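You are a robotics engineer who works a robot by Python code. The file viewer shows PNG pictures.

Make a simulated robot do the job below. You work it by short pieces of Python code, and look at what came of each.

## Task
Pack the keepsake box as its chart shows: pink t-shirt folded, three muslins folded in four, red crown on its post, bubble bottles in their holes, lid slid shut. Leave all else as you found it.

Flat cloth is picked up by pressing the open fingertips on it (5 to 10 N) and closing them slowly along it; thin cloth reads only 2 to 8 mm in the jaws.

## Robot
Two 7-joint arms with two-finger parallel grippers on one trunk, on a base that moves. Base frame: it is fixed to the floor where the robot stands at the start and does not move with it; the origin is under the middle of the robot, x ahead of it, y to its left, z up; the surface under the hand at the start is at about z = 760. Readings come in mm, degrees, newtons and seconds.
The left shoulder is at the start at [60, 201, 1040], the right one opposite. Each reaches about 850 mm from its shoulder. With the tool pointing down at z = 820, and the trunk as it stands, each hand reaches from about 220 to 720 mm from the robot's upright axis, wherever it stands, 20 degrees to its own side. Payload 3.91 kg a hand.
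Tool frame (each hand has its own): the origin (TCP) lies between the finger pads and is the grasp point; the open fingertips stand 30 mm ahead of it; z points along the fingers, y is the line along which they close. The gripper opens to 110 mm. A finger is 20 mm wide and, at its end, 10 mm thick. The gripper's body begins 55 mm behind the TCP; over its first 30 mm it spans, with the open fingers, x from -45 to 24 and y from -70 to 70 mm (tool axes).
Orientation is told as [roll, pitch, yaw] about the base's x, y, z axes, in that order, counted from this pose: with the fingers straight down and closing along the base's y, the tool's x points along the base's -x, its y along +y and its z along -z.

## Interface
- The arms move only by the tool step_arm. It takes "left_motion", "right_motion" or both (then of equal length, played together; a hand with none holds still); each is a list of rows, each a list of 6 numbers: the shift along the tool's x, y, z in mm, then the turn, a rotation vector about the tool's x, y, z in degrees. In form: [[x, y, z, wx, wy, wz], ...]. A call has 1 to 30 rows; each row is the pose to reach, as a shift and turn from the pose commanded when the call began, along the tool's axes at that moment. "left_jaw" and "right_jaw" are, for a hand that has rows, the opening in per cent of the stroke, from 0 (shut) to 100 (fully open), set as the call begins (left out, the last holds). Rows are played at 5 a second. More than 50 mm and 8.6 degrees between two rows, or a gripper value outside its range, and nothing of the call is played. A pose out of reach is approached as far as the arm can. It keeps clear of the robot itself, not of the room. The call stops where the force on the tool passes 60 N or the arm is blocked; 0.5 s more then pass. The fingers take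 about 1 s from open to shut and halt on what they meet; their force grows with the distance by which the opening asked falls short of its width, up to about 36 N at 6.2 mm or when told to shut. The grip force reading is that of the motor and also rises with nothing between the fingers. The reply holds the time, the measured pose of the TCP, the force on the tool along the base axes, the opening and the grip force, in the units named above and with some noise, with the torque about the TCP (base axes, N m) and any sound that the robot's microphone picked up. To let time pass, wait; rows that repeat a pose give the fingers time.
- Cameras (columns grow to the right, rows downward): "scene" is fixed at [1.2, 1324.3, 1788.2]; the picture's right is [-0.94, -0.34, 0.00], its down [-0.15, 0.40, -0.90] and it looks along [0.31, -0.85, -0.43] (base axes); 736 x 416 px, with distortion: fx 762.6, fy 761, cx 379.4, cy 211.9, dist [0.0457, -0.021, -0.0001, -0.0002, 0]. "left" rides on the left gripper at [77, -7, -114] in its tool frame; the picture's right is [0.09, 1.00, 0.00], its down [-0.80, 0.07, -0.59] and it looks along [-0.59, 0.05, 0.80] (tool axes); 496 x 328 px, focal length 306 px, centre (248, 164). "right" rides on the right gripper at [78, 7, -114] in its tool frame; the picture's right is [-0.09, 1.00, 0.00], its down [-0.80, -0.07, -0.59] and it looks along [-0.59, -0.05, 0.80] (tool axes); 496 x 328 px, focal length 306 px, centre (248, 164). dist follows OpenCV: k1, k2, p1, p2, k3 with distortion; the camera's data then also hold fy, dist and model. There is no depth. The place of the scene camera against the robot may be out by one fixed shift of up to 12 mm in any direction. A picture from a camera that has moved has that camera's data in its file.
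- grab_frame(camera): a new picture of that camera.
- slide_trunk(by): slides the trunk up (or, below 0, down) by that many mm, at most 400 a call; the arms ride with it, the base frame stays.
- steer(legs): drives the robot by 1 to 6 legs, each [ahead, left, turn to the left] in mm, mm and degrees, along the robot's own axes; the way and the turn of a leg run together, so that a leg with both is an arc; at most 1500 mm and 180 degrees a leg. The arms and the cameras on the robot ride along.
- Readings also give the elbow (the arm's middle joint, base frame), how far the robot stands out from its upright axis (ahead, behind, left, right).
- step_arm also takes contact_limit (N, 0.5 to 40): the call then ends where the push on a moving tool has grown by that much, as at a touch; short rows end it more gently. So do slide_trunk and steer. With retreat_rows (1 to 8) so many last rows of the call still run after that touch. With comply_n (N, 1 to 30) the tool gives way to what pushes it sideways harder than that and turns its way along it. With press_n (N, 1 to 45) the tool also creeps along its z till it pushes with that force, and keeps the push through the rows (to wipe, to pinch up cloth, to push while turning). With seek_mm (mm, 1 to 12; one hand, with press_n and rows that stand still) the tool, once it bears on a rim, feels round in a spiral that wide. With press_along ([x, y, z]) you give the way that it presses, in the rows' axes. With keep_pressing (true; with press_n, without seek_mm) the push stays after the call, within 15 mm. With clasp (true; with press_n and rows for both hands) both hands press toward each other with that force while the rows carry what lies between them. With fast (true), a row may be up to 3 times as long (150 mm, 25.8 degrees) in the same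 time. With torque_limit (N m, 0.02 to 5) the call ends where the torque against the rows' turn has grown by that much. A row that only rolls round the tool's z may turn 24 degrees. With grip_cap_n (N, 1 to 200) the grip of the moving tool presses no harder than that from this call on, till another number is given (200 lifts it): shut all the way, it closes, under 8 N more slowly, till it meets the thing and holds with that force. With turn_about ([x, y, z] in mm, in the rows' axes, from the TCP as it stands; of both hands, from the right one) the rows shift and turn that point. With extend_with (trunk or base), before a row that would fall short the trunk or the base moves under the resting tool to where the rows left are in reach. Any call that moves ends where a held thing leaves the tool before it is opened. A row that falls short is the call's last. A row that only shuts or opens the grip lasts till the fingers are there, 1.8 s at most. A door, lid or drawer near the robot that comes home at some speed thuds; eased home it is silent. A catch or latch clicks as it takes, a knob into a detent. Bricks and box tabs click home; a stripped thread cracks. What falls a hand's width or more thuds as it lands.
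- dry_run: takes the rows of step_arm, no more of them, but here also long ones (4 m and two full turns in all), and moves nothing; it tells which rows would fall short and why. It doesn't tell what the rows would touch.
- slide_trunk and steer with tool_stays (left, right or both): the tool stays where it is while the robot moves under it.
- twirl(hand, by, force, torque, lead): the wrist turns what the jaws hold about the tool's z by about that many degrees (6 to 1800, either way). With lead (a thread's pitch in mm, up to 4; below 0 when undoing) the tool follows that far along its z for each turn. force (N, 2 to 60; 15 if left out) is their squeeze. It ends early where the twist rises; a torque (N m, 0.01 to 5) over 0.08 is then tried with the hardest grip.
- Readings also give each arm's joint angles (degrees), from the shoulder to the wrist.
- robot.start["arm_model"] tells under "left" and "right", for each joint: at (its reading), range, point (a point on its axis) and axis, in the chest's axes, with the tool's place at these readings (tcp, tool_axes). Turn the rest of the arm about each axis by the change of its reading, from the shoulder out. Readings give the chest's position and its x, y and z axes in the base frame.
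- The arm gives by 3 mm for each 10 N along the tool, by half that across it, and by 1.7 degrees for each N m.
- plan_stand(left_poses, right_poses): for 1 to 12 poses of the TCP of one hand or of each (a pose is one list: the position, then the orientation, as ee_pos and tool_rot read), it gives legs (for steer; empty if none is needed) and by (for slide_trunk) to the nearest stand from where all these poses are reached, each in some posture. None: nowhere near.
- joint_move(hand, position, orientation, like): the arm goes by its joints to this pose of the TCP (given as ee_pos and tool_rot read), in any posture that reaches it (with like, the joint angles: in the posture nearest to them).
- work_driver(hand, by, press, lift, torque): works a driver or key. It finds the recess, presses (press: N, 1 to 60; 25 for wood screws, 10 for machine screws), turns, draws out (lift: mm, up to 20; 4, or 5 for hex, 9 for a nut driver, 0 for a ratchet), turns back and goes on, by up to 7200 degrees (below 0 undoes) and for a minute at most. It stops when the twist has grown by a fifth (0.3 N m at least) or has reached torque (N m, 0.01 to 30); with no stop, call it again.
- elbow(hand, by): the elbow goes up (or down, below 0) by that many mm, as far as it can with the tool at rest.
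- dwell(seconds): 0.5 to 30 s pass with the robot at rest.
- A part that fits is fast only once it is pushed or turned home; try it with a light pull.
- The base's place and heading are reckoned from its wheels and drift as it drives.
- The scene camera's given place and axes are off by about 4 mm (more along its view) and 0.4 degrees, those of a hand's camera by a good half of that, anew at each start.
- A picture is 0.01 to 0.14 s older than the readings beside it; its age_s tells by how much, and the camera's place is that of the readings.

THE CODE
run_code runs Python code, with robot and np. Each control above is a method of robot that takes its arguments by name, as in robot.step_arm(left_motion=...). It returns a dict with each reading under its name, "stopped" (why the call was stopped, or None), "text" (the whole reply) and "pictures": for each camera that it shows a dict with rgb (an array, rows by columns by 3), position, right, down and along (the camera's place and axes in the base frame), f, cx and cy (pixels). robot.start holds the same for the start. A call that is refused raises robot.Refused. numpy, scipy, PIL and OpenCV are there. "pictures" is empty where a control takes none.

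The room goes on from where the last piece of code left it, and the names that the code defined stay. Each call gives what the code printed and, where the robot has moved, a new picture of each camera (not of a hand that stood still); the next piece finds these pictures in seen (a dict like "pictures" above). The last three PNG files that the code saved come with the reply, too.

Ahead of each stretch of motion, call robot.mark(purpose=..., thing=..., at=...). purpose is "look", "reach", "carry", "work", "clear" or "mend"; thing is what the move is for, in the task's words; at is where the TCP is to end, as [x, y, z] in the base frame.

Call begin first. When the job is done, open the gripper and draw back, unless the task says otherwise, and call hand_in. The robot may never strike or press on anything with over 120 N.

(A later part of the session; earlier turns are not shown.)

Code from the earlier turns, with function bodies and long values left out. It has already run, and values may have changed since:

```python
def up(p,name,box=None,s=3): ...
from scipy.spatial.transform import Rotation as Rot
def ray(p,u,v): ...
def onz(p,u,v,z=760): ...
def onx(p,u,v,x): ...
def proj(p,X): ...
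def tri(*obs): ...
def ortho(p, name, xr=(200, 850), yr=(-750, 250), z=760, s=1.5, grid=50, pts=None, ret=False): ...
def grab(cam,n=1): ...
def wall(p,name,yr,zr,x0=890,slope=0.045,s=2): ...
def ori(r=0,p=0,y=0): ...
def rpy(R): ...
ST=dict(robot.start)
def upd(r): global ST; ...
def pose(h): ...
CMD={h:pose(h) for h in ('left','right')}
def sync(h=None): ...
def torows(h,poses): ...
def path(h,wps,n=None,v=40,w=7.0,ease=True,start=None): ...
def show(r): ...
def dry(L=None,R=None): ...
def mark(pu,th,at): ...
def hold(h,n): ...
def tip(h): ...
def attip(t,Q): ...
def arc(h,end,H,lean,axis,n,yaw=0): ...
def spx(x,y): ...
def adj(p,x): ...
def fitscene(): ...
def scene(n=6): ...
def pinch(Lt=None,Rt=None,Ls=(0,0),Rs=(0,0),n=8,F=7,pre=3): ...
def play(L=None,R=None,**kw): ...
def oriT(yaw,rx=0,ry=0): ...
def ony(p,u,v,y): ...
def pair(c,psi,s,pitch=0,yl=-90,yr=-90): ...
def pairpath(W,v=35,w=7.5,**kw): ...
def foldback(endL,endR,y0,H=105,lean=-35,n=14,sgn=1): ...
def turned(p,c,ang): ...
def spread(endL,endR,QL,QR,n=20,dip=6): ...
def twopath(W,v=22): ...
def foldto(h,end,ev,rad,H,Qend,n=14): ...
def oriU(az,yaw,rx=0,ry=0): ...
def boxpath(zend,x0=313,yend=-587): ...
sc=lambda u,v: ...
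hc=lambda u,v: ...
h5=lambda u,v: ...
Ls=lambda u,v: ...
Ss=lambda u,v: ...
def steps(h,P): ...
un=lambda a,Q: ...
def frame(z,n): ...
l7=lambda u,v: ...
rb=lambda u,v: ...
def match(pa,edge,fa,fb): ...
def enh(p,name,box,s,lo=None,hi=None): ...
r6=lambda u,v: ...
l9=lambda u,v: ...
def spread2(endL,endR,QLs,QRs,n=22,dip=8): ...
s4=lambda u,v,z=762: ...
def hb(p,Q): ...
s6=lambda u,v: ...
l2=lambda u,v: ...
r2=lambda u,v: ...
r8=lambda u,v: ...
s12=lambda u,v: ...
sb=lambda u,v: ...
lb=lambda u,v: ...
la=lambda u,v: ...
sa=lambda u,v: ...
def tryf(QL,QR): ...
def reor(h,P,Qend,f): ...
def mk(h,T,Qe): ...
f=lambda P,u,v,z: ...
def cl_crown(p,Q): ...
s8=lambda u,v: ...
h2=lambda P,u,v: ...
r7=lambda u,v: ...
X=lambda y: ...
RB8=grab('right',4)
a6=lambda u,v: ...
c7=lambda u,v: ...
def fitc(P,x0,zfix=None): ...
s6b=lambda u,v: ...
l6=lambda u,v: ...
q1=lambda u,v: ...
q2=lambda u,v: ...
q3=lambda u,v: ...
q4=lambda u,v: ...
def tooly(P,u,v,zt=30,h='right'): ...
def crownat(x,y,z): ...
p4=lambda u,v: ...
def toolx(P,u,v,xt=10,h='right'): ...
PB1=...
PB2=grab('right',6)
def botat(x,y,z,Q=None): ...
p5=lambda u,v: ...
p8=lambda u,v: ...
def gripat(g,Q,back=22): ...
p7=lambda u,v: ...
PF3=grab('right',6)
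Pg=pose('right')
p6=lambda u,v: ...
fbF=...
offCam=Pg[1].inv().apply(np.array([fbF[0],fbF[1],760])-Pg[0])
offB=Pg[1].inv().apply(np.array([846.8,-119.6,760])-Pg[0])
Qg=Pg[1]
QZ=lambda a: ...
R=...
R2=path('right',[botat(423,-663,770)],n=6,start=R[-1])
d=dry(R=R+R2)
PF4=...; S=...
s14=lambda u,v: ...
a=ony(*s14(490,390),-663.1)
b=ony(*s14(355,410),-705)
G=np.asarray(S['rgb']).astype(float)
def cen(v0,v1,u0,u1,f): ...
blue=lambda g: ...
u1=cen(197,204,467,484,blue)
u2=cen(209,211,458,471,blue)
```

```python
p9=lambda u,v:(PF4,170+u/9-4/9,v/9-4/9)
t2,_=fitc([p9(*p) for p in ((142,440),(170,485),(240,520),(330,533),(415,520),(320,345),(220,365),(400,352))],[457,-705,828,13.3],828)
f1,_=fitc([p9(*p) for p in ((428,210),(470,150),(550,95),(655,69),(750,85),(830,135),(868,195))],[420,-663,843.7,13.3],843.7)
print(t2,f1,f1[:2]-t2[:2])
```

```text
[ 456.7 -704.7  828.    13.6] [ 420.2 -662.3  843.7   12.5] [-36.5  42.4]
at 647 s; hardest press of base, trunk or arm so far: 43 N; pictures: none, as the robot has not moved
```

```python
xy=np.array([424.0,-663.7])
play(R=path('right',[botat(*xy,797)],n=4),quiet=True);p,Q=pose('right');print(p+Q.apply(offB),rpy(Q),ST['right_contact_force'])
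r=play(R=path('right',[botat(*xy,772)],n=9,ease=False),contact_limit=3.5)
p,Q=pose('right');print('foot',p+Q.apply(offB),ST['right_torque'])
PF5=grab('right',6);up(PF5,'a.png',s=2);S=scene(8);up(S,'b.png',(440,175,530,245),10)
```

```text
[ 425.4 -663.7  797.4] [  0.4 -45.  -19.7] [-0.2, 0.2, -0.9]
t=650.1 stop=None
 l p=[441.3, 225.6, 1002.8] rot=[-0.8, -80.2, -89.0] F=[0.0, -0.1, 0.1] w=32.6 g=0.1
 r p=[411.0, -658.6, 844.6] rot=[0.4, -45.0, -19.6] F=[-0.2, 0.2, -1.1] w=25.8 g=9.7
  right joints allow a turn about the tool's z of: [110.0, -290.0]
  hardest press of base, trunk or arm so far: 43 N
foot [ 424.8 -663.7  772.9] [-0.06, -0.08, 0.0]
at 650 s; hardest press of base, trunk or arm so far: 43 N; pictures: scene, right, a.png, b.png
```

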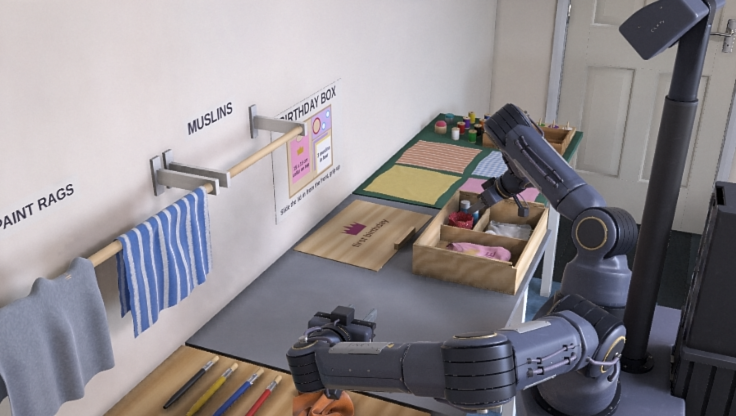

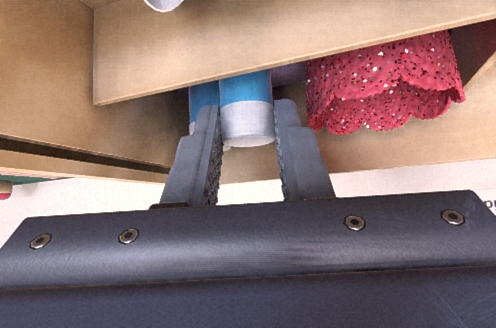

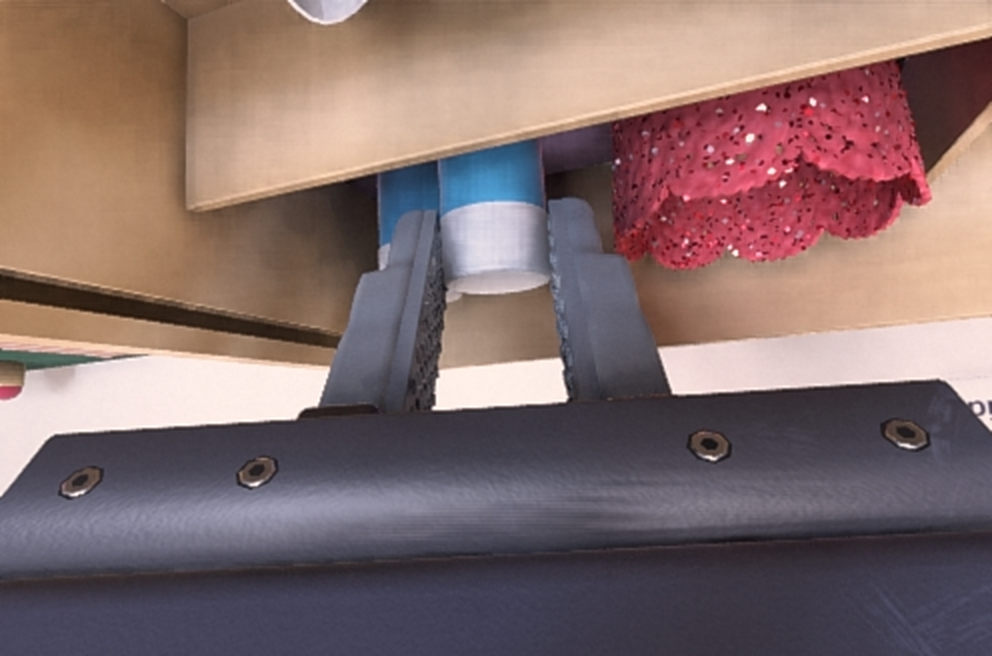

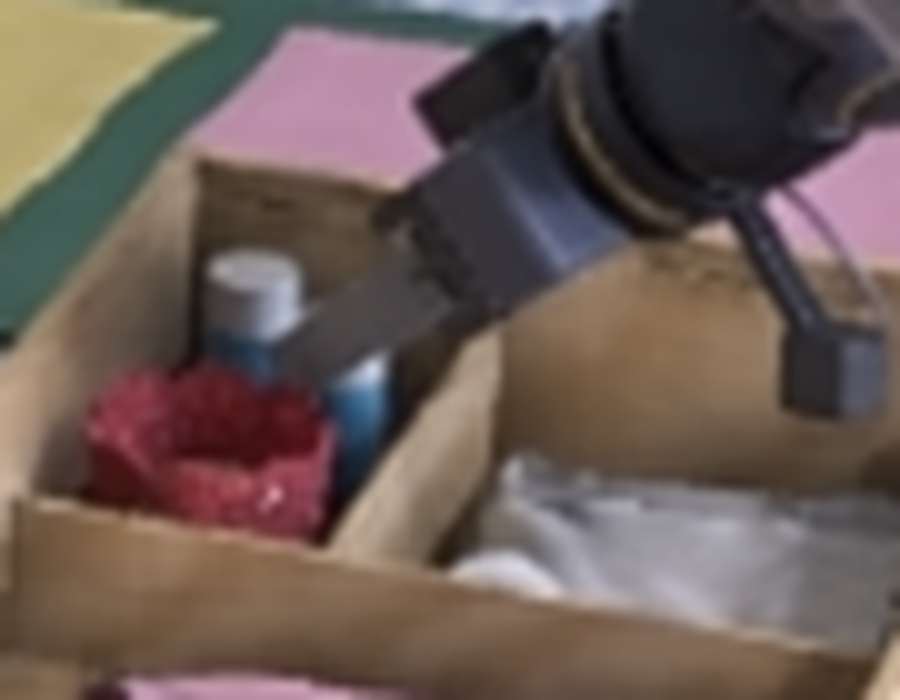

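```python
r=play(R=path('right',[botat(*xy,766.5)],n=3,ease=False),contact_limit=2.5)
p,Q=pose('right');print('foot',p+Q.apply(offB))
t0=tip('right');Q=CMD['right'][1]
R=hold('right',2)+path('right',[attip(t0+[-6,2,14],Q),attip(t0+[-14,6,50],Q),attip((425,-625,925),oriU(-12,0,0,-24)),attip((530,-548,975),oriU(-4,0,0,-14))],v=30)
d=dry(R=R)
if 'every row' in d['text']:
    mark('clear','far bubble bottle',(410,-630,950))
    play(R=R[:9],rj=29,quiet=True)
    PF6=grab('right',6);S=scene(8);up(S,'b.png',(430,175,530,255),9)
    mark('reach','lid',(596,-532,797))
    play(R=R[9:],rj=70)
    PL1=grab('right',8);up(PL1,'a.png',s=2.5)
```

```text
t=651.2 stop=None
 l p=[441.2, 225.7, 1002.8] rot=[-0.8, -80.2, -89.0] F=[0.1, 0.3, 0.2] w=32.6 g=0.0
 r p=[411.8, -658.5, 839.1] rot=[0.4, -45.1, -19.6] F=[-0.3, 0.0, -0.8] w=25.8 g=9.8
  right joints allow a turn about the tool's z of: [110.0, -290.0]
  hardest press of base, trunk or arm so far: 43 N
foot [ 425.8 -663.6  767.5]
every row is in reach
t=655.9 stop=None
 l p=[441.2, 225.9, 1002.8] rot=[-0.8, -80.2, -89.0] F=[-0.5, 0.4, 0.3] w=32.6 g=0.1
 r p=[521.8, -547.2, 1003.4] rot=[-0.1, -13.9, -3.8] F=[-0.2, 0.1, -0.6] w=76.8 g=0.0
  right joints allow a turn about the tool's z of: [50.0, -310.0]
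  hardest press of base, trunk or arm so far: 43 N
at 656 s; hardest press of base, trunk or arm so far: 43 N; pictures: scene, right, b.png, a.png
```

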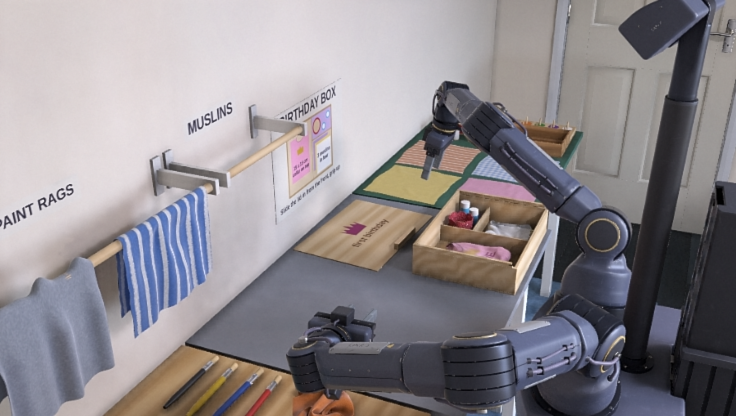

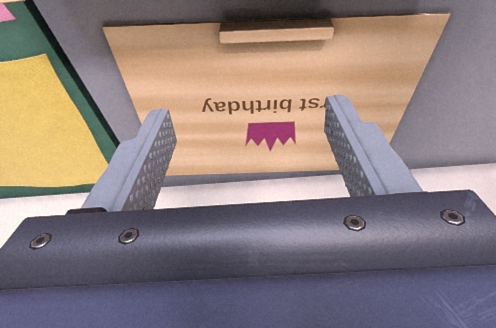

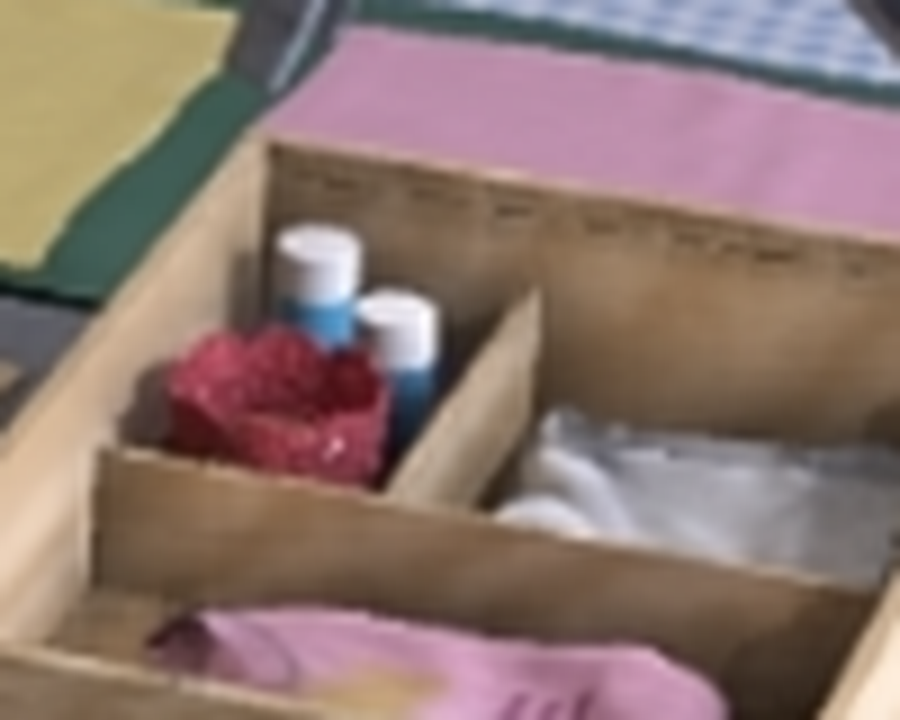

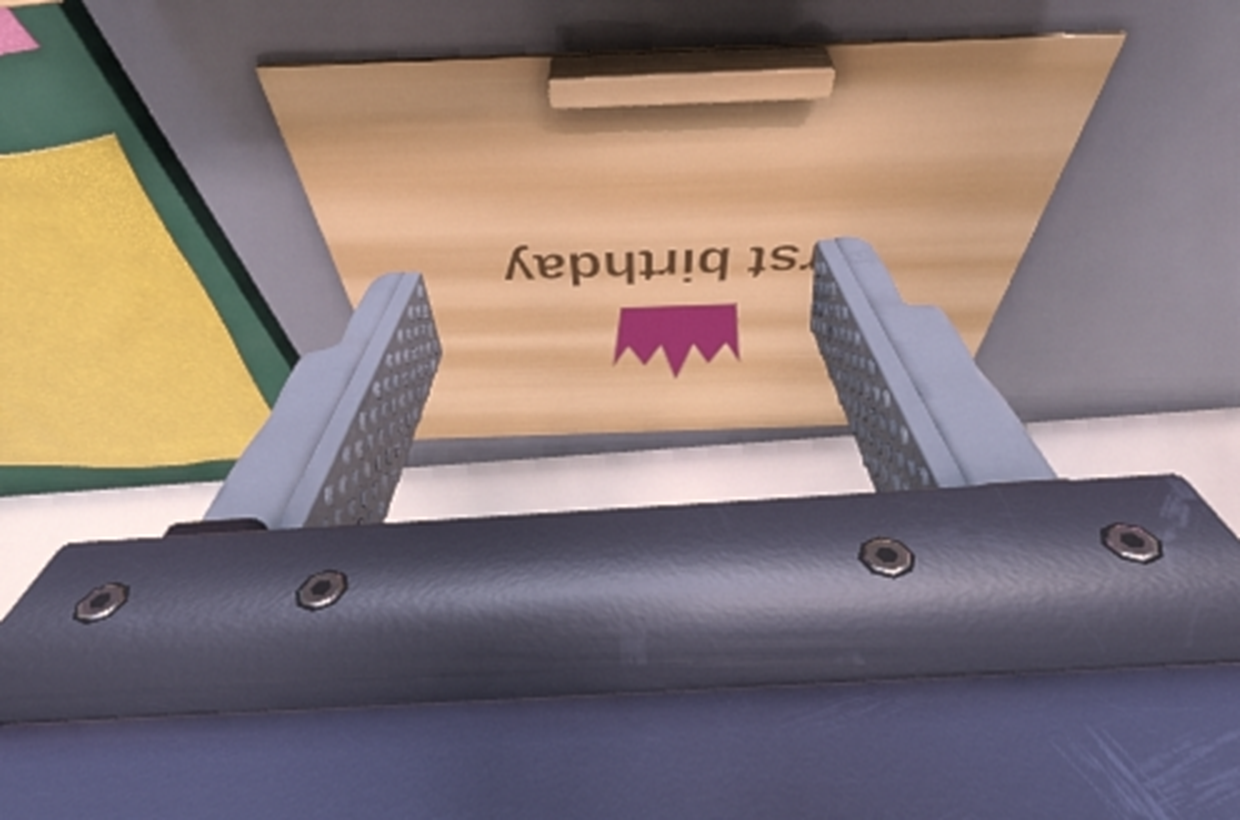

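```python
s9=lambda u,v:(S,430+u/9-4/9,175+v/9-4/9)
print('caps',ony(*s9(320,245),-705),ony(*s9(398,310),-663.5))
l25=lambda u,v:(PL1,u/2.5-.3,v/2.5-.3)
for nm,u,v in (('front right',257,68),('front left',1126,33),('right edge',352,308),('left edge',977,357),('back 1',420,439),('back 2',840,425)): print(nm,onz(*l25(u,v),764).round(1))
up(PL1,'a.png',(205,5,350,55),8)
up(PF6,'c.png',s=2)
S=scene(16);up(S,'b.png',(285,190,435,280),8)
```

```text
caps [ 456.7 -705.   827. ] [ 420.5 -663.5  827.4]
front right [ 555.2 -709.8  764. ]
front left [ 601.4 -335.9  764. ]
right edge [ 695.4 -728.4  764. ]
left edge [ 802.1 -358.8  764. ]
back 1 [ 820.9 -733.6  764. ]
back 2 [ 857.6 -440.5  764. ]
at 656 s; hardest press of base, trunk or arm so far: 43 N; pictures: a.png, c.png, b.png
```

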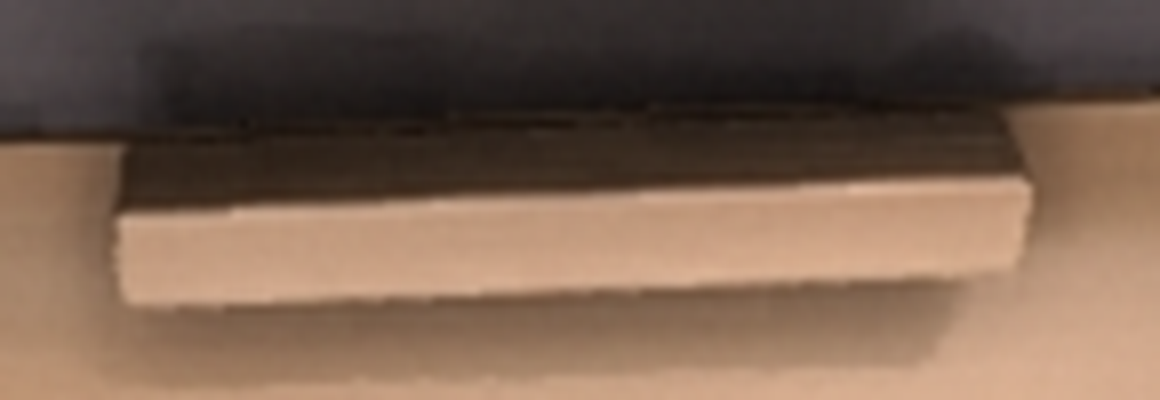

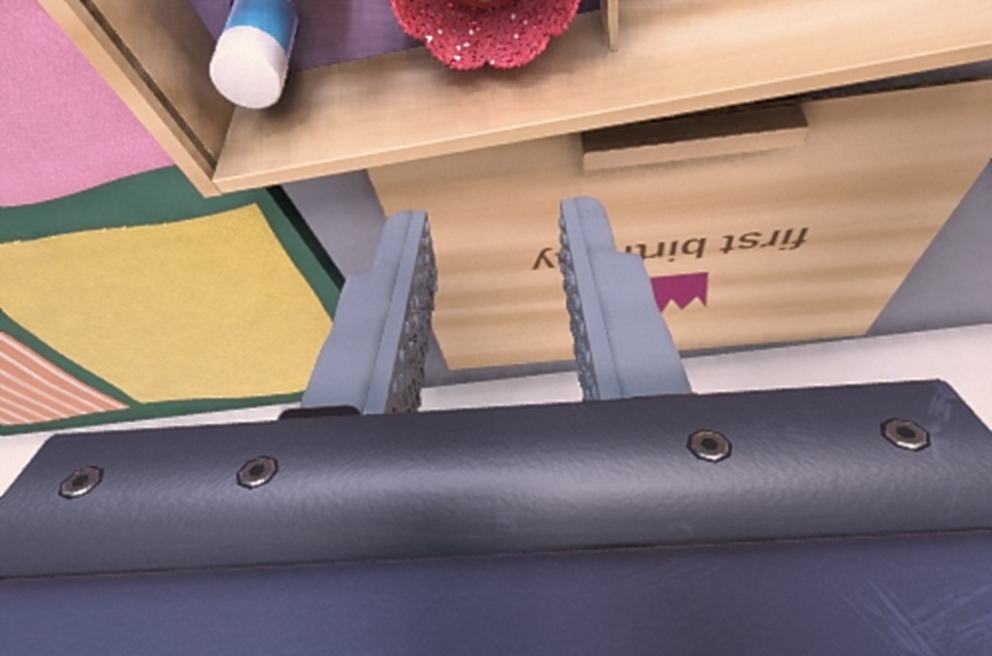

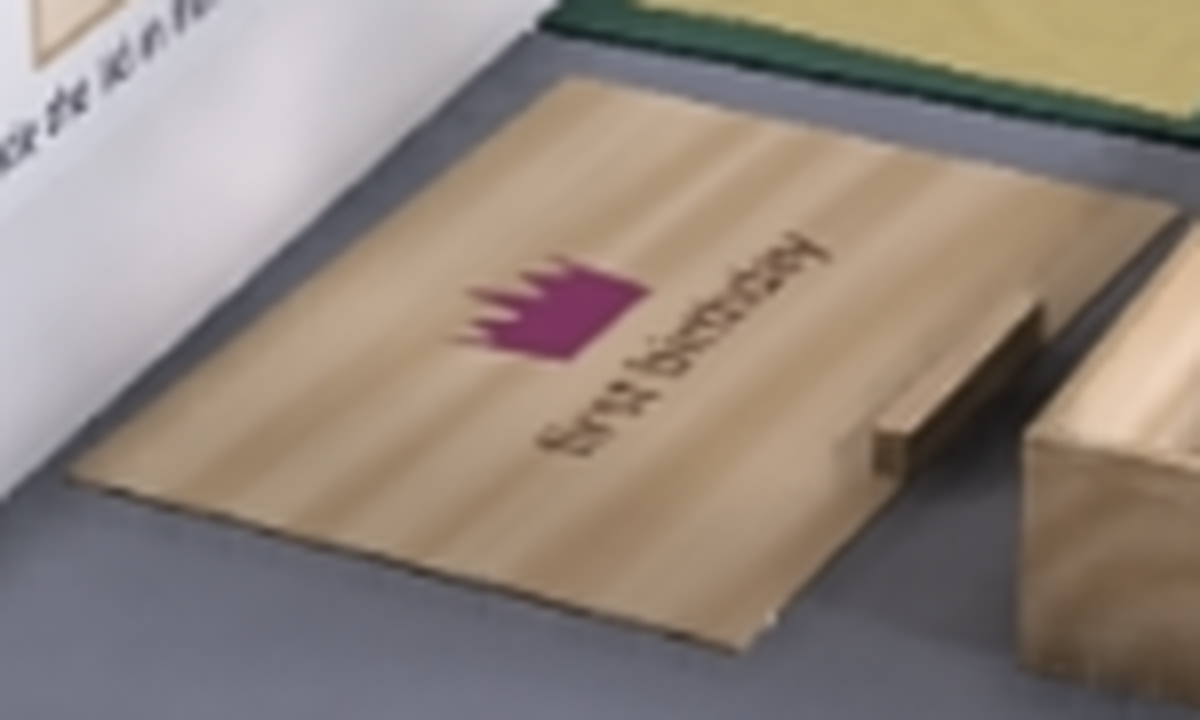

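```python
l8=lambda u,v:(PL1,205+u/8-7/16,5+v/8-7/16);s8=lambda u,v:(S,285+u/8-7/16,190+v/8-7/16)
print('bar top front left',tri(l8(1030,178),s8(903,437)),tri(l8(1030,178),h2(PF6,807,124)))
print('bar top back left',tri(l8(1018,272),s8(876,431)),tri(l8(1018,272),h2(PF6,803,144)))
print('bar top front right',tri(l8(117,213),s8(1043,303)),tri(l8(117,213),h2(PF6,585,153)))
print('bar foot',onz(*l8(126,142),764),onz(*l8(1003,108),764),'lid lower edge',onz(*l8(20,130),760),onz(*l8(20,143),764))
for z in (780,782,784): print(z,onz(*l8(117,213),z).round(1),onz(*l8(130,305),z).round(1),onz(*l8(1030,178),z).round(1),onz(*l8(1018,272),z).round(1))
print('scene lid corners',[onz(*s8(*p),764).round(1) for p in ((745,647),(68,468),(565,76),(1178,208))])
up(RB8,'a.png',(5,40,145,220),6);up(PB1,'b.png',(0,90,130,230),7);up(PB2,'c.png',(0,140,140,240),7)
```

```text
bar top front left (array([ 588.5, -463.4,  780.1]), [0.7, 0.7]) (array([ 587.4, -463.5,  780.6]), [0.1, 0.1])
bar top back left (array([ 599.9, -464.5,  780.7]), [0.5, 0.5]) (array([ 598.6, -464.9,  783.6]), [0.3, 0.3])
bar top front right (array([ 574.4, -583.3,  778.3]), [0.6, 0.6]) (array([ 569.6, -581.6,  786.3]), [0.4, 0.4])
bar foot [ 571.2 -582.   764. ] [ 585.9 -464.1  764. ] lid lower edge [ 569.  -596.5  760. ] [ 569.  -596.3  764. ]
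780 [ 572.9 -583.   780. ] [ 585.7 -584.2  780. ] [ 587.8 -463.5  780. ] [ 600.8 -464.3  780. ]
782 [ 571.9 -582.7  782. ] [ 584.7 -583.8  782. ] [ 586.7 -463.9  782. ] [ 599.7 -464.7  782. ]
784 [ 570.9 -582.4  784. ] [ 583.6 -583.5  784. ] [ 585.7 -464.4  784. ] [ 598.5 -465.2  784. ]
scene lid corners [array([ 601.3, -333.3,  764. ]), array([ 868.7, -371.6,  764. ]), array([ 824.1, -739.8,  764. ]), array([ 558.4, -705.8,  764. ])]
at 656 s; hardest press of base, trunk or arm so far: 43 N; pictures: a.png, b.png, c.png
```

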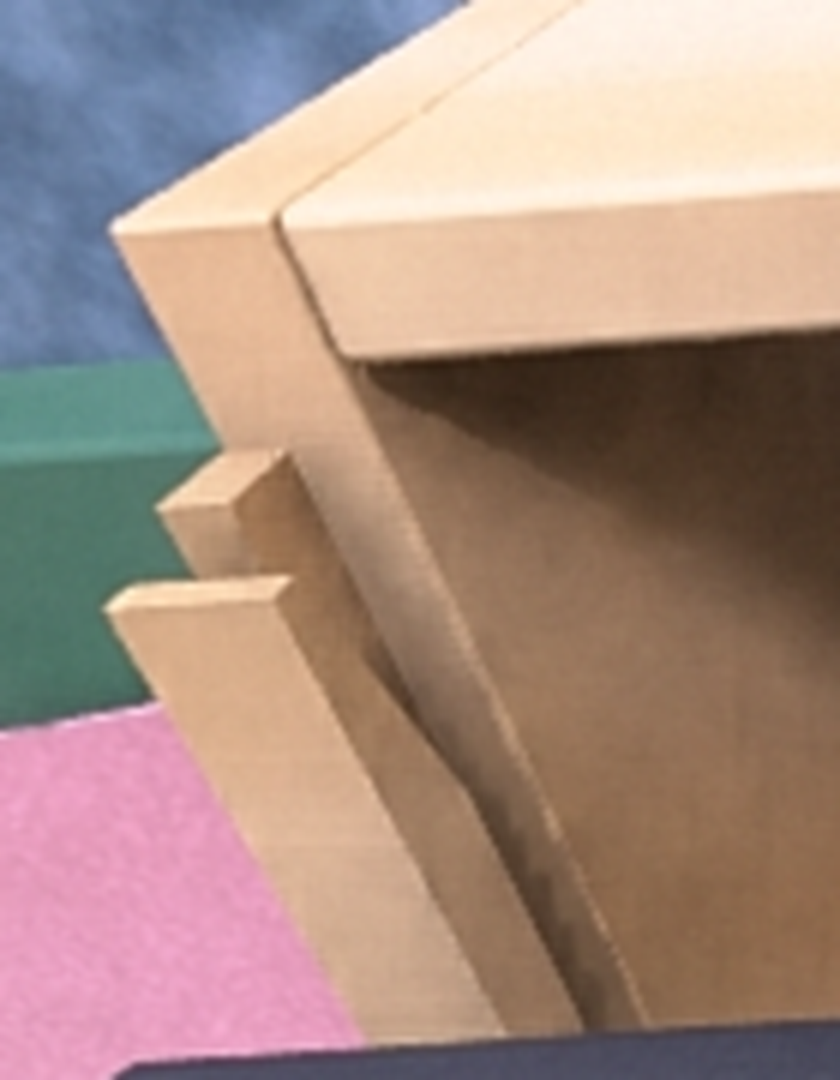

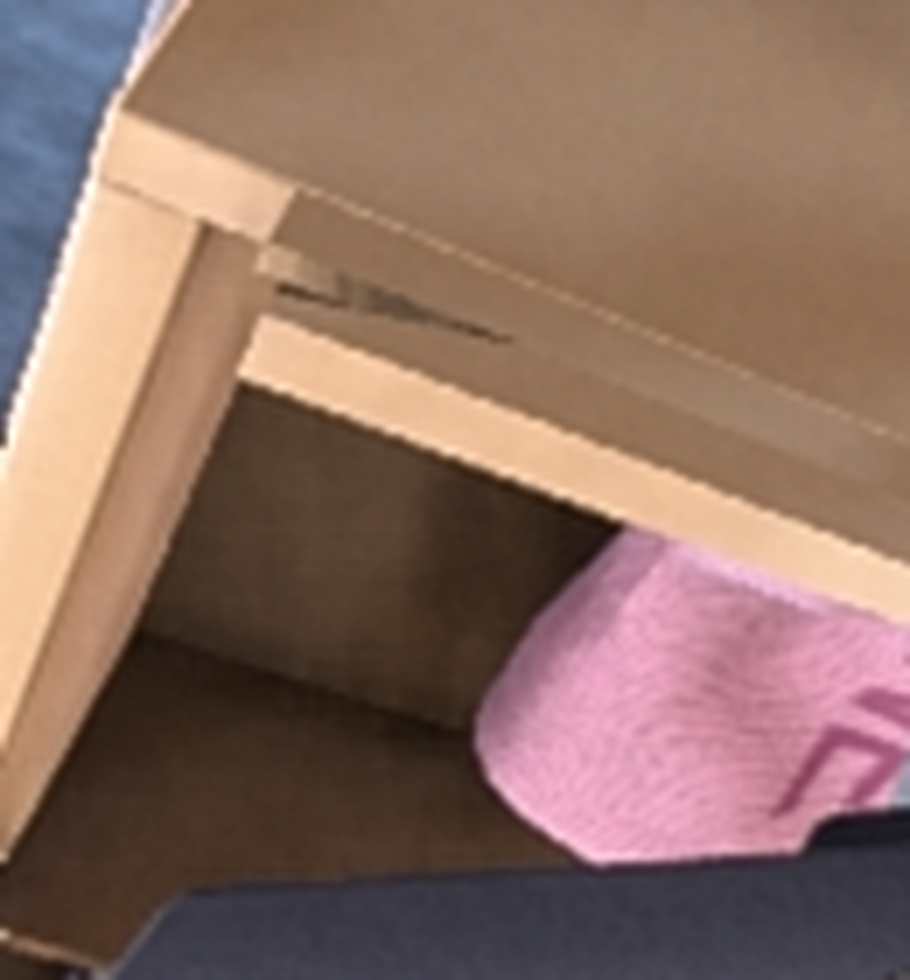

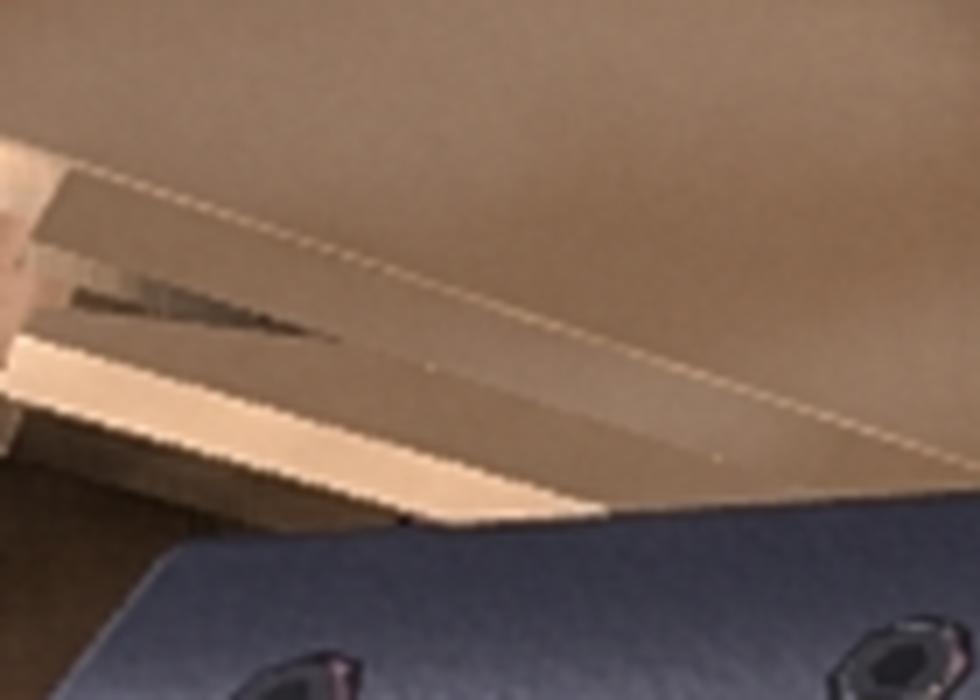

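```python
r6=lambda u,v:(RB8,5+u/6-5/12,40+v/6-5/12); b7=lambda u,v:(PB1,u/7-3/7,90+v/7-3/7); c7_=lambda u,v:(PB2,u/7-3/7,140+v/7-3/7)
cb=onz(*h2(RB8,240,39),760);print('front right bottom',cb,RB8['position'])
ct=onx(*r6(112,230),cb[0]);print('top by x',ct, 'by y',ony(*r6(112,230),cb[1]))
zl=838
for zl in (836,838,840):
    print(zl,'ledge corner',onz(*r6(112,230),zl).round(1),'wall inner',onz(*r6(275,217),zl).round(1),'strip foot outer/inner',onz(*r6(222,450),zl).round(1),onz(*r6(288,450),zl).round(1))
sf=onz(*r6(288,450),838)
print('strip top inner',onx(*r6(235,505),sf[0]),'outer',onx(*r6(157,510),sf[0]))
print('lip front lower inner',onx(*r6(293,577),sf[0]),'lip top inner',onx(*r6(278,603),sf[0]),'lip top outer',onx(*r6(105,610),sf[0]))
print('front wall top',onz(*r6(285,228),838),onz(*r6(345,358),838),onz(*h2(RB8,990,92),838),onz(*h2(RB8,990,140),838))
# left
lb=onz(PB1,70.5,28,760);print('front left bottom',lb,PB1['position'])
print('left ledge corner',ony(*b7(122,108),lb[1]),onx(*b7(122,108),lb[0]))
for nm,u,v in (('strip foot',298,188),('strip top',272,243),('lip low',274,297),('lip top',260,316),('flare end',512,340)): print(nm,ony(*b7(u,v),lb[1]-1).round(1))
print('lip top inner',onz(*b7(238,378),851),onz(*b7(260,316),851))
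```

```text
front right bottom [ 216.2 -729.3  760. ] [ 192.9 -661.5  925.1]
top by x [ 216.2 -730.   839.6] by y [ 216.  -729.3  840.5]
836 ledge corner [ 217.2 -733.   836. ] wall inner [ 217.7 -724.5  836. ] strip foot outer/inner [ 229.4 -733.9  836. ] [ 229.9 -730.4  836. ]
838 ledge corner [ 216.7 -731.3  838. ] wall inner [ 217.1 -723.1  838. ] strip foot outer/inner [ 228.6 -732.3  838. ] [ 229.1 -728.9  838. ]
840 ledge corner [ 216.2 -729.7  840. ] wall inner [ 216.6 -721.7  840. ] strip foot outer/inner [ 227.8 -730.7  840. ] [ 228.2 -727.3  840. ]
strip top inner [ 229.1 -728.3  844.1] outer [ 229.1 -732.8  843.5]
lip front lower inner [ 229.1 -720.5  852.7] lip top inner [ 229.1 -719.9  855.1] lip top outer [ 229.1 -729.1  853.8]
front wall top [ 217.7 -722.9  838. ] [ 224.5 -723.3  838. ] [ 225.1 -597.6  838. ] [ 232.2 -595.3  838. ]
front left bottom [ 236.7 -343.9  760. ] [ 267.  -194.3  959.1]
left ledge corner [ 236.4 -343.9  837.5] [ 236.7 -342.4  838.6]
strip foot [ 247.9 -344.9  837.7]
strip top [ 248.2 -344.9  843.3]
lip low [ 250.  -344.9  847.8]
lip top [ 249.8 -344.9  849.8]
flare end [ 264.8 -344.9  843.9]
lip top inner [ 249.8 -351.3  851. ] [ 250.  -343.2  851. ]
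at 656 s; hardest press of base, trunk or arm so far: 43 N; pictures: none, as the robot has not moved
```

```python
QLd=oriT(82.9);QI=oriT(86.9)
R=path('right',[attip((575,-530,890),oriU(50,0,0,-4)),attip((589,-522.5,812),QLd)],v=30,w=7.5)
full=[attip((575,-530,890),oriU(50,0,0,-4)),attip((589,-522.5,812),QLd),attip((589,-522.5,766),QLd),attip((580,-522,910),QLd),attip((300,-535,910),QI),attip((100,-528,910),QI),attip((-50,-520,905),QI),attip((-45,-520,843),QI),attip((100,-528,843),QI),attip((236,-536,843),QI)]
d=dry(R=full);print(len(R))
d2=dry(R=R)
if 'every row' in d2['text']:
    mark('reach','lid',(589,-522,796))
    play(R=R,rj=36);print(ST['right_joint angles'],ST['right_elbow'])
    PL2=grab('right',8);up(PL2,'a.png',s=2.5)
```

```text
every row is in reach
13
every row is in reach
t=659.6 stop=None
 l p=[441.3, 225.9, 1002.7] rot=[-0.8, -80.2, -89.0] F=[-0.2, 0.4, 0.1] w=32.6 g=0.1
 r p=[588.1, -522.5, 841.2] rot=[-0.3, 0.0, 83.2] F=[-0.1, 0.2, -0.7] w=41.1 g=0.0
  right joints allow a turn about the tool's z of: [120.0, -230.0]
  hardest press of base, trunk or arm so far: 43 N
[16.0, 75.6, -71.4, 28.8, -128.1, -80.5, 54.4] [375.0, -315.0, 1089.0]
at 660 s; hardest press of base, trunk or arm so far: 43 N; pictures: scene, right, a.png
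```

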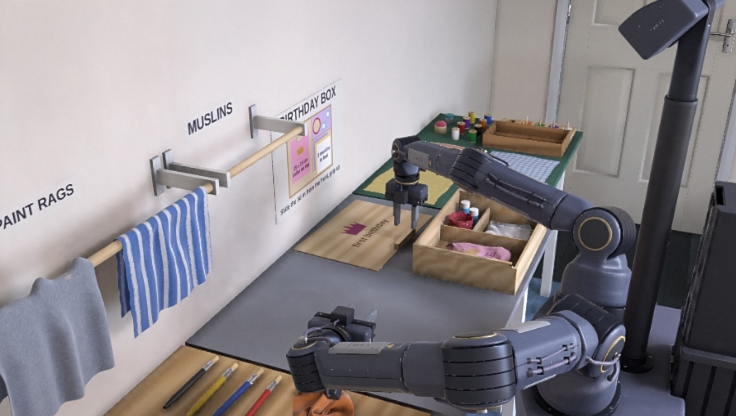

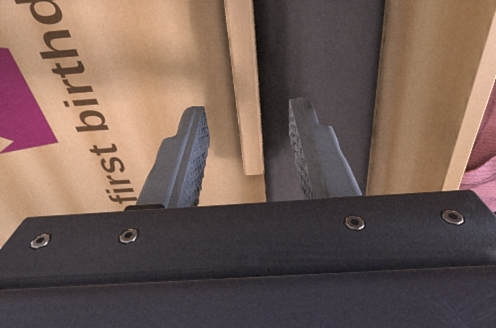

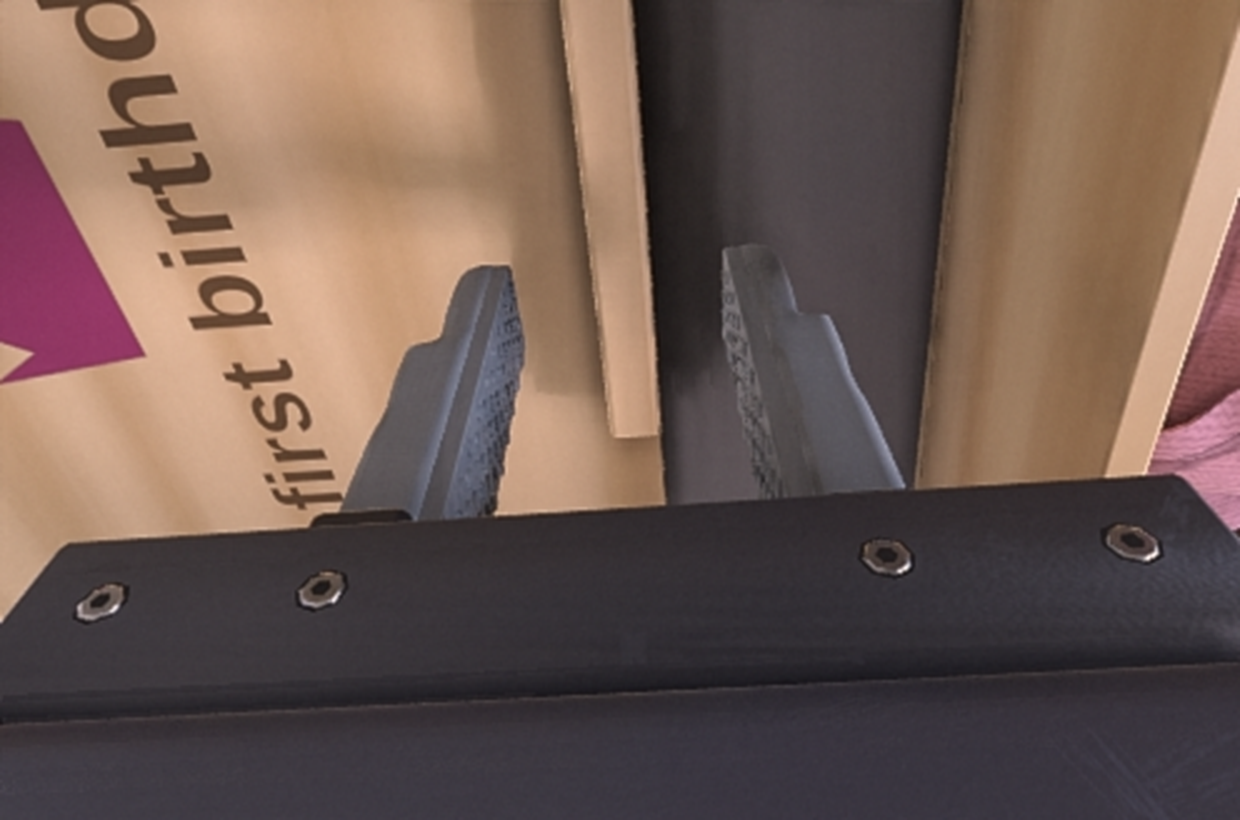

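```python
m25=lambda u,v:(PL2,u/2.5-.3,v/2.5-.3)
print('bar left end',tri(m25(659,435),l8(1030,178)),tri(m25(612,437),l8(1018,272)))
for z in (781,): print([onz(*m25(*p),z).round(1) for p in ((659,435),(612,437),(632,2),(560,2))])
print('box back foot',onz(*m25(965,2),760),onz(*m25(917,485),760))
a=(onz(*m25(659,435),781)+onz(*m25(612,437),781))/2;b=(onz(*m25(632,2),781)+onz(*m25(560,2),781))/2
ang=-np.degrees(np.arctan2(a[0]-b[0],a[1]-b[1]));u_=(b-a)/np.linalg.norm(b-a);cb=a+60*u_;print(ang,cb)
```

```text
bar left end (array([ 588.7, -462.9,  779.8]), [0.9, 0.9]) (array([ 602.7, -463.4,  778. ]), [0.7, 0.7])
[array([ 589.2, -463. ,  781. ]), array([ 602.7, -465. ,  781. ]), array([ 574.7, -574.4,  781. ]), array([ 589. , -577.4,  781. ])]
box back foot [ 501.2 -555.8  760. ] [ 509.2 -407.3  760. ]
-7.1878675927587015 [ 588.5 -523.5  781. ]
at 660 s; hardest press of base, trunk or arm so far: 43 N; pictures: none, as the robot has not moved
```

```python
QLd=oriT(82.8)
play(R=path('right',[attip((588.3,-522,773),QLd)],n=4),rj=27,quiet=True)
r=play(R=path('right',[attip((588.3,-522,761),QLd)],n=6,ease=False),contact_limit=2.5)
print(tip('right'),pose('right')[0])
PL3=grab('right',6);up(PL3,'a.png',s=2)
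```

```text
t=662.7 stop=stopped in row 6 (right hand): the force on the tool changed by as much as was asked; the commanded pose now lies on the row's line, as far along as the tool got
 l p=[440.7, 224.8, 1002.0] rot=[-0.8, -80.2, -89.0] F=[-0.1, 0.4, 0.4] w=32.6 g=0.1
 r p=[587.5, -521.8, 793.7] rot=[-0.2, 0.1, 82.9] F=[0.0, -0.4, 0.3] w=28.9 g=0.0
  right joints allow a turn about the tool's z of: [120.0, -230.0]
  hardest press of base, trunk or arm so far: 43 N
  stopped in row 6 (right hand): the force on the tool changed by as much as was asked; the commanded pose now lies on the row's line, as far along as the tool got
[ 587.6 -521.9  763.7] [ 587.5 -521.8  793.7]
at 663 s; hardest press of base, trunk or arm so far: 43 N; pictures: scene, right, a.png
```

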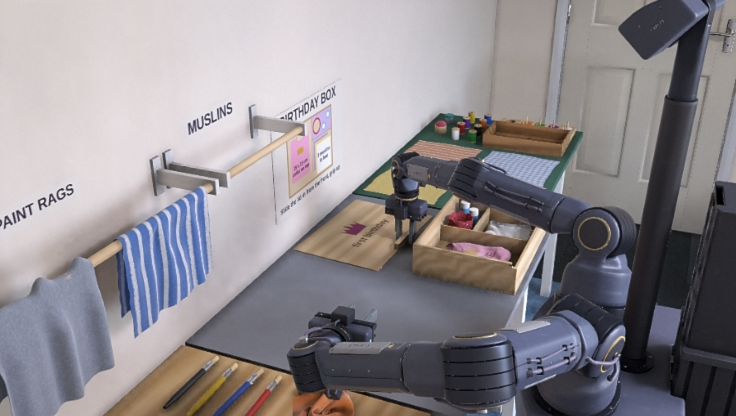

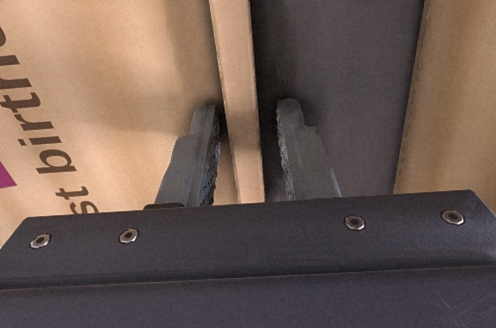

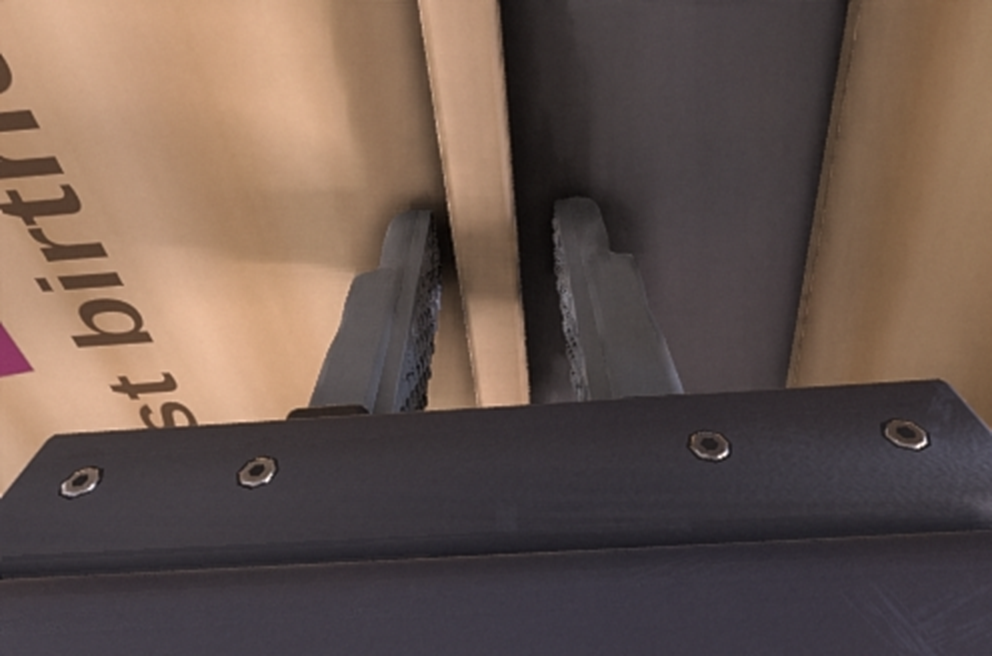

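```python
play(R=path('right',[attip((589.5,-522,764.2),QLd)],n=1)*5,rj=0,grip_cap_n=200)
PL4=grab('right',8);SL4=scene(12);Pg=pose('right');T0=np.array(ST['right_torque']);F0=np.array(ST['right_contact_force']);print(T0,F0)
mark('carry','lid',(-45,-520,873))
R=path('right',[attip((589,-522,794),oriU(-7.2,90,0,-2))],n=7)
play(R=R)
print(np.array(ST['right_torque'])-T0,np.array(ST['right_contact_force'])-F0)
PL5=grab('right',8);S=scene(12);up(PL5,'a.png',s=2);up(S,'b.png',(285,170,435,280),8)
```

```text
t=663.7 stop=None
 l p=[440.7, 225.1, 1002.0] rot=[-0.8, -80.2, -89.0] F=[0.0, 0.6, 0.4] w=32.6 g=0.0
 r p=[589.2, -521.5, 794.6] rot=[-0.2, 0.1, 83.0] F=[0.1, 1.2, 0.4] w=13.6 g=35.7
  left_mean force: [-0.09, 0.42, 0.39]
  right_mean force: [-0.13, 0.81, -0.01]
  right joints allow a turn about the tool's z of: [120.0, -230.0]
  hardest press of base, trunk or arm so far: 43 N
[ 0. -0.  0.] [0.1 1.2 0.4]
t=665.6 stop=None
 l p=[441.0, 224.9, 1002.3] rot=[-0.8, -80.2, -89.0] F=[-0.1, 0.4, 0.5] w=32.6 g=0.1
 r p=[586.9, -521.9, 823.4] rot=[-1.4, 0.0, 82.9] F=[-0.2, 0.1, -3.2] w=13.6 g=35.7
  right joints allow a turn about the tool's z of: [120.0, -230.0]
  hardest press of base, trunk or arm so far: 43 N
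[ 0.   0.3 -0. ] [-0.3 -1.1 -3.6]
at 666 s; hardest press of base, trunk or arm so far: 43 N; pictures: scene, right, a.png, b.png
```

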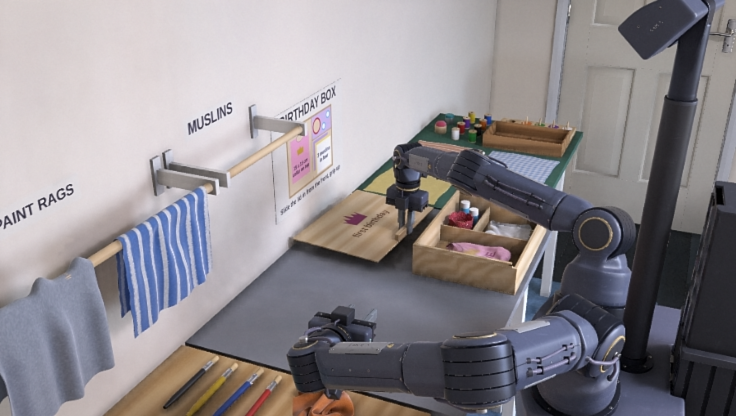

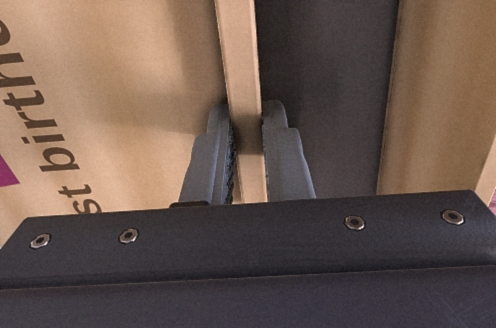

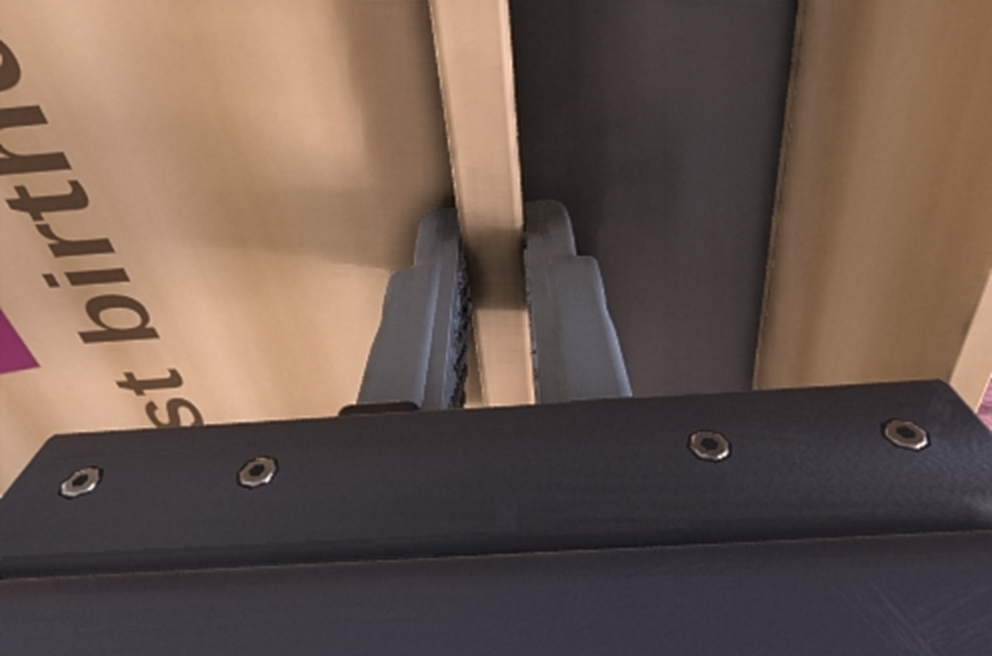

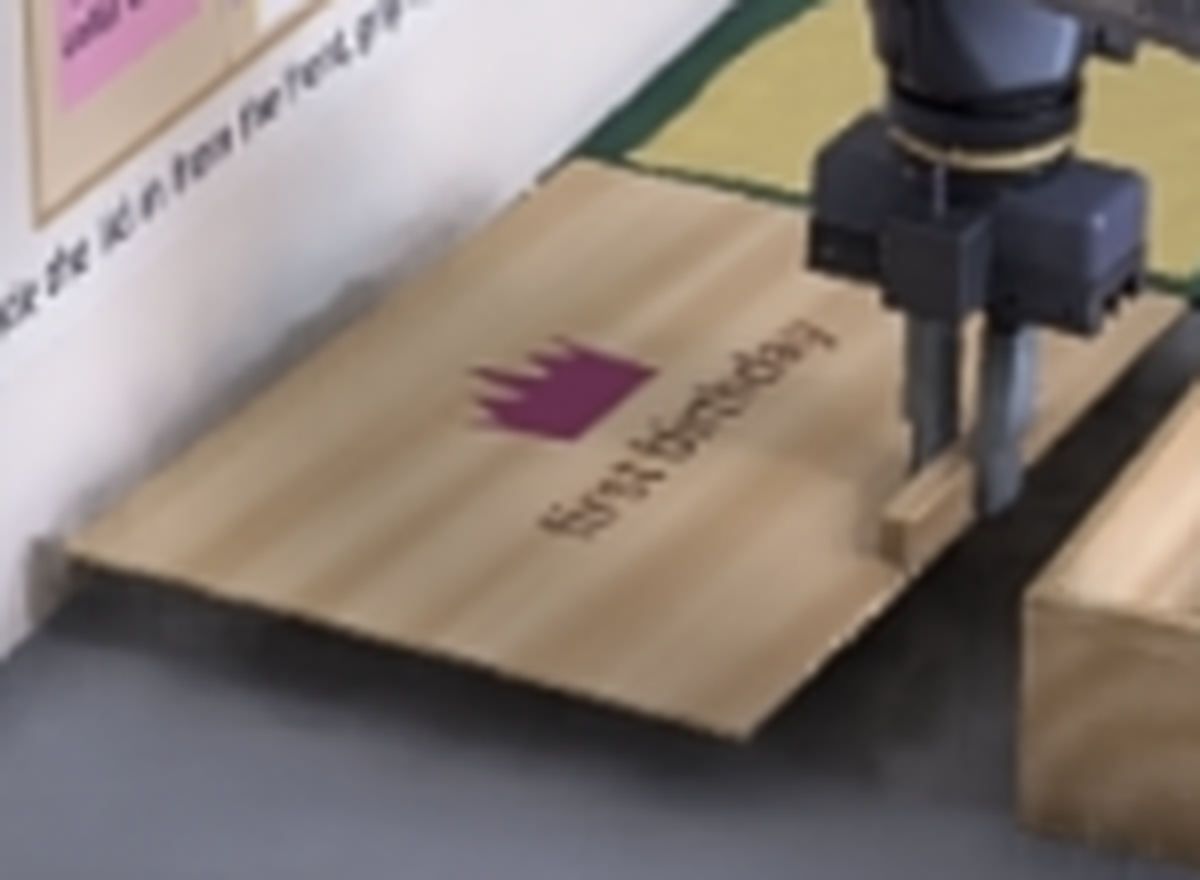

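```python
s8=lambda u,v:(S,285+u/8-7/16,170+v/8-7/16)
print(ony(*s8(745,738),-333.3),ony(*s8(66,545),-371.6),ony(*s8(572,157),-739.8))
azb=-3.1;dB=np.array([np.cos(np.radians(azb)),np.sin(np.radians(azb)),0]);nB=np.array([-dB[1],dB[0],0]);CB=np.array([229.2,-536.35,0])
def lidat(s,z,lat=0,dyaw=0,tilt=-1.3,piv=0):
    """s: leading edge past the front face (at lateral piv); z: tip height; lat: to the left"""
    a=np.radians(azb+dyaw);d=np.array([np.cos(a),np.sin(a),0]);n=np.array([-d[1],d[0],0])
    t=CB+s*dB+(lat+piv)*nB-piv*n-263*d;t[2]=z
    return attip(t,oriU(azb+dyaw,90,0,tilt))
R=path('right',[attip((585,-522,870),oriU(-7,90,0,-2)),attip((540,-524,900),oriU(-6.5,90,0,-2)),attip((250,-535,905),oriU(-4,90,0,-2)),lidat(5,898,tilt=-2),lidat(-22,880,tilt=-1.6),lidat(-22,856)],v=33)
d=dry(R=R);print(len(R),steps('right',R))
if 'every row' in d['text'] and len(R)<=30:
    mark('carry','lid',tuple(R[-1][0].round()))
    play(R=R);print(ST['right_joint angles'],ST['right_elbow'],ST['right_torque'])
    PL6=grab('right',8);S=scene(12);up(S,'b.png',(470,190,650,330),7)
```

```text
[ 601.3 -333.3  790.4] [ 867.7 -371.6  797.2] [ 820.6 -739.8  799.3]
every row is in reach
24 (np.float64(32.84994589843314), np.float64(0.4079716369699036))
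t=671.6 stop=None
 l p=[440.9, 224.6, 1002.3] rot=[-0.9, -80.2, -89.0] F=[0.0, 0.3, 0.6] w=32.6 g=0.0
 r p=[-55.2, -521.6, 890.0] rot=[-1.1, -0.2, 86.9] F=[-0.1, 0.3, -3.3] w=13.6 g=36.4
  right joints allow a turn about the tool's z of: [250.0, -130.0]
  hardest press of base, trunk or arm so far: 43 N
[46.1, 20.5, -75.8, 116.9, -138.1, -46.8, -51.4] [142.0, -390.0, 1308.0] [-0.02, 0.28, 0.01]
at 672 s; hardest press of base, trunk or arm so far: 43 N; pictures: scene, right, b.png
```

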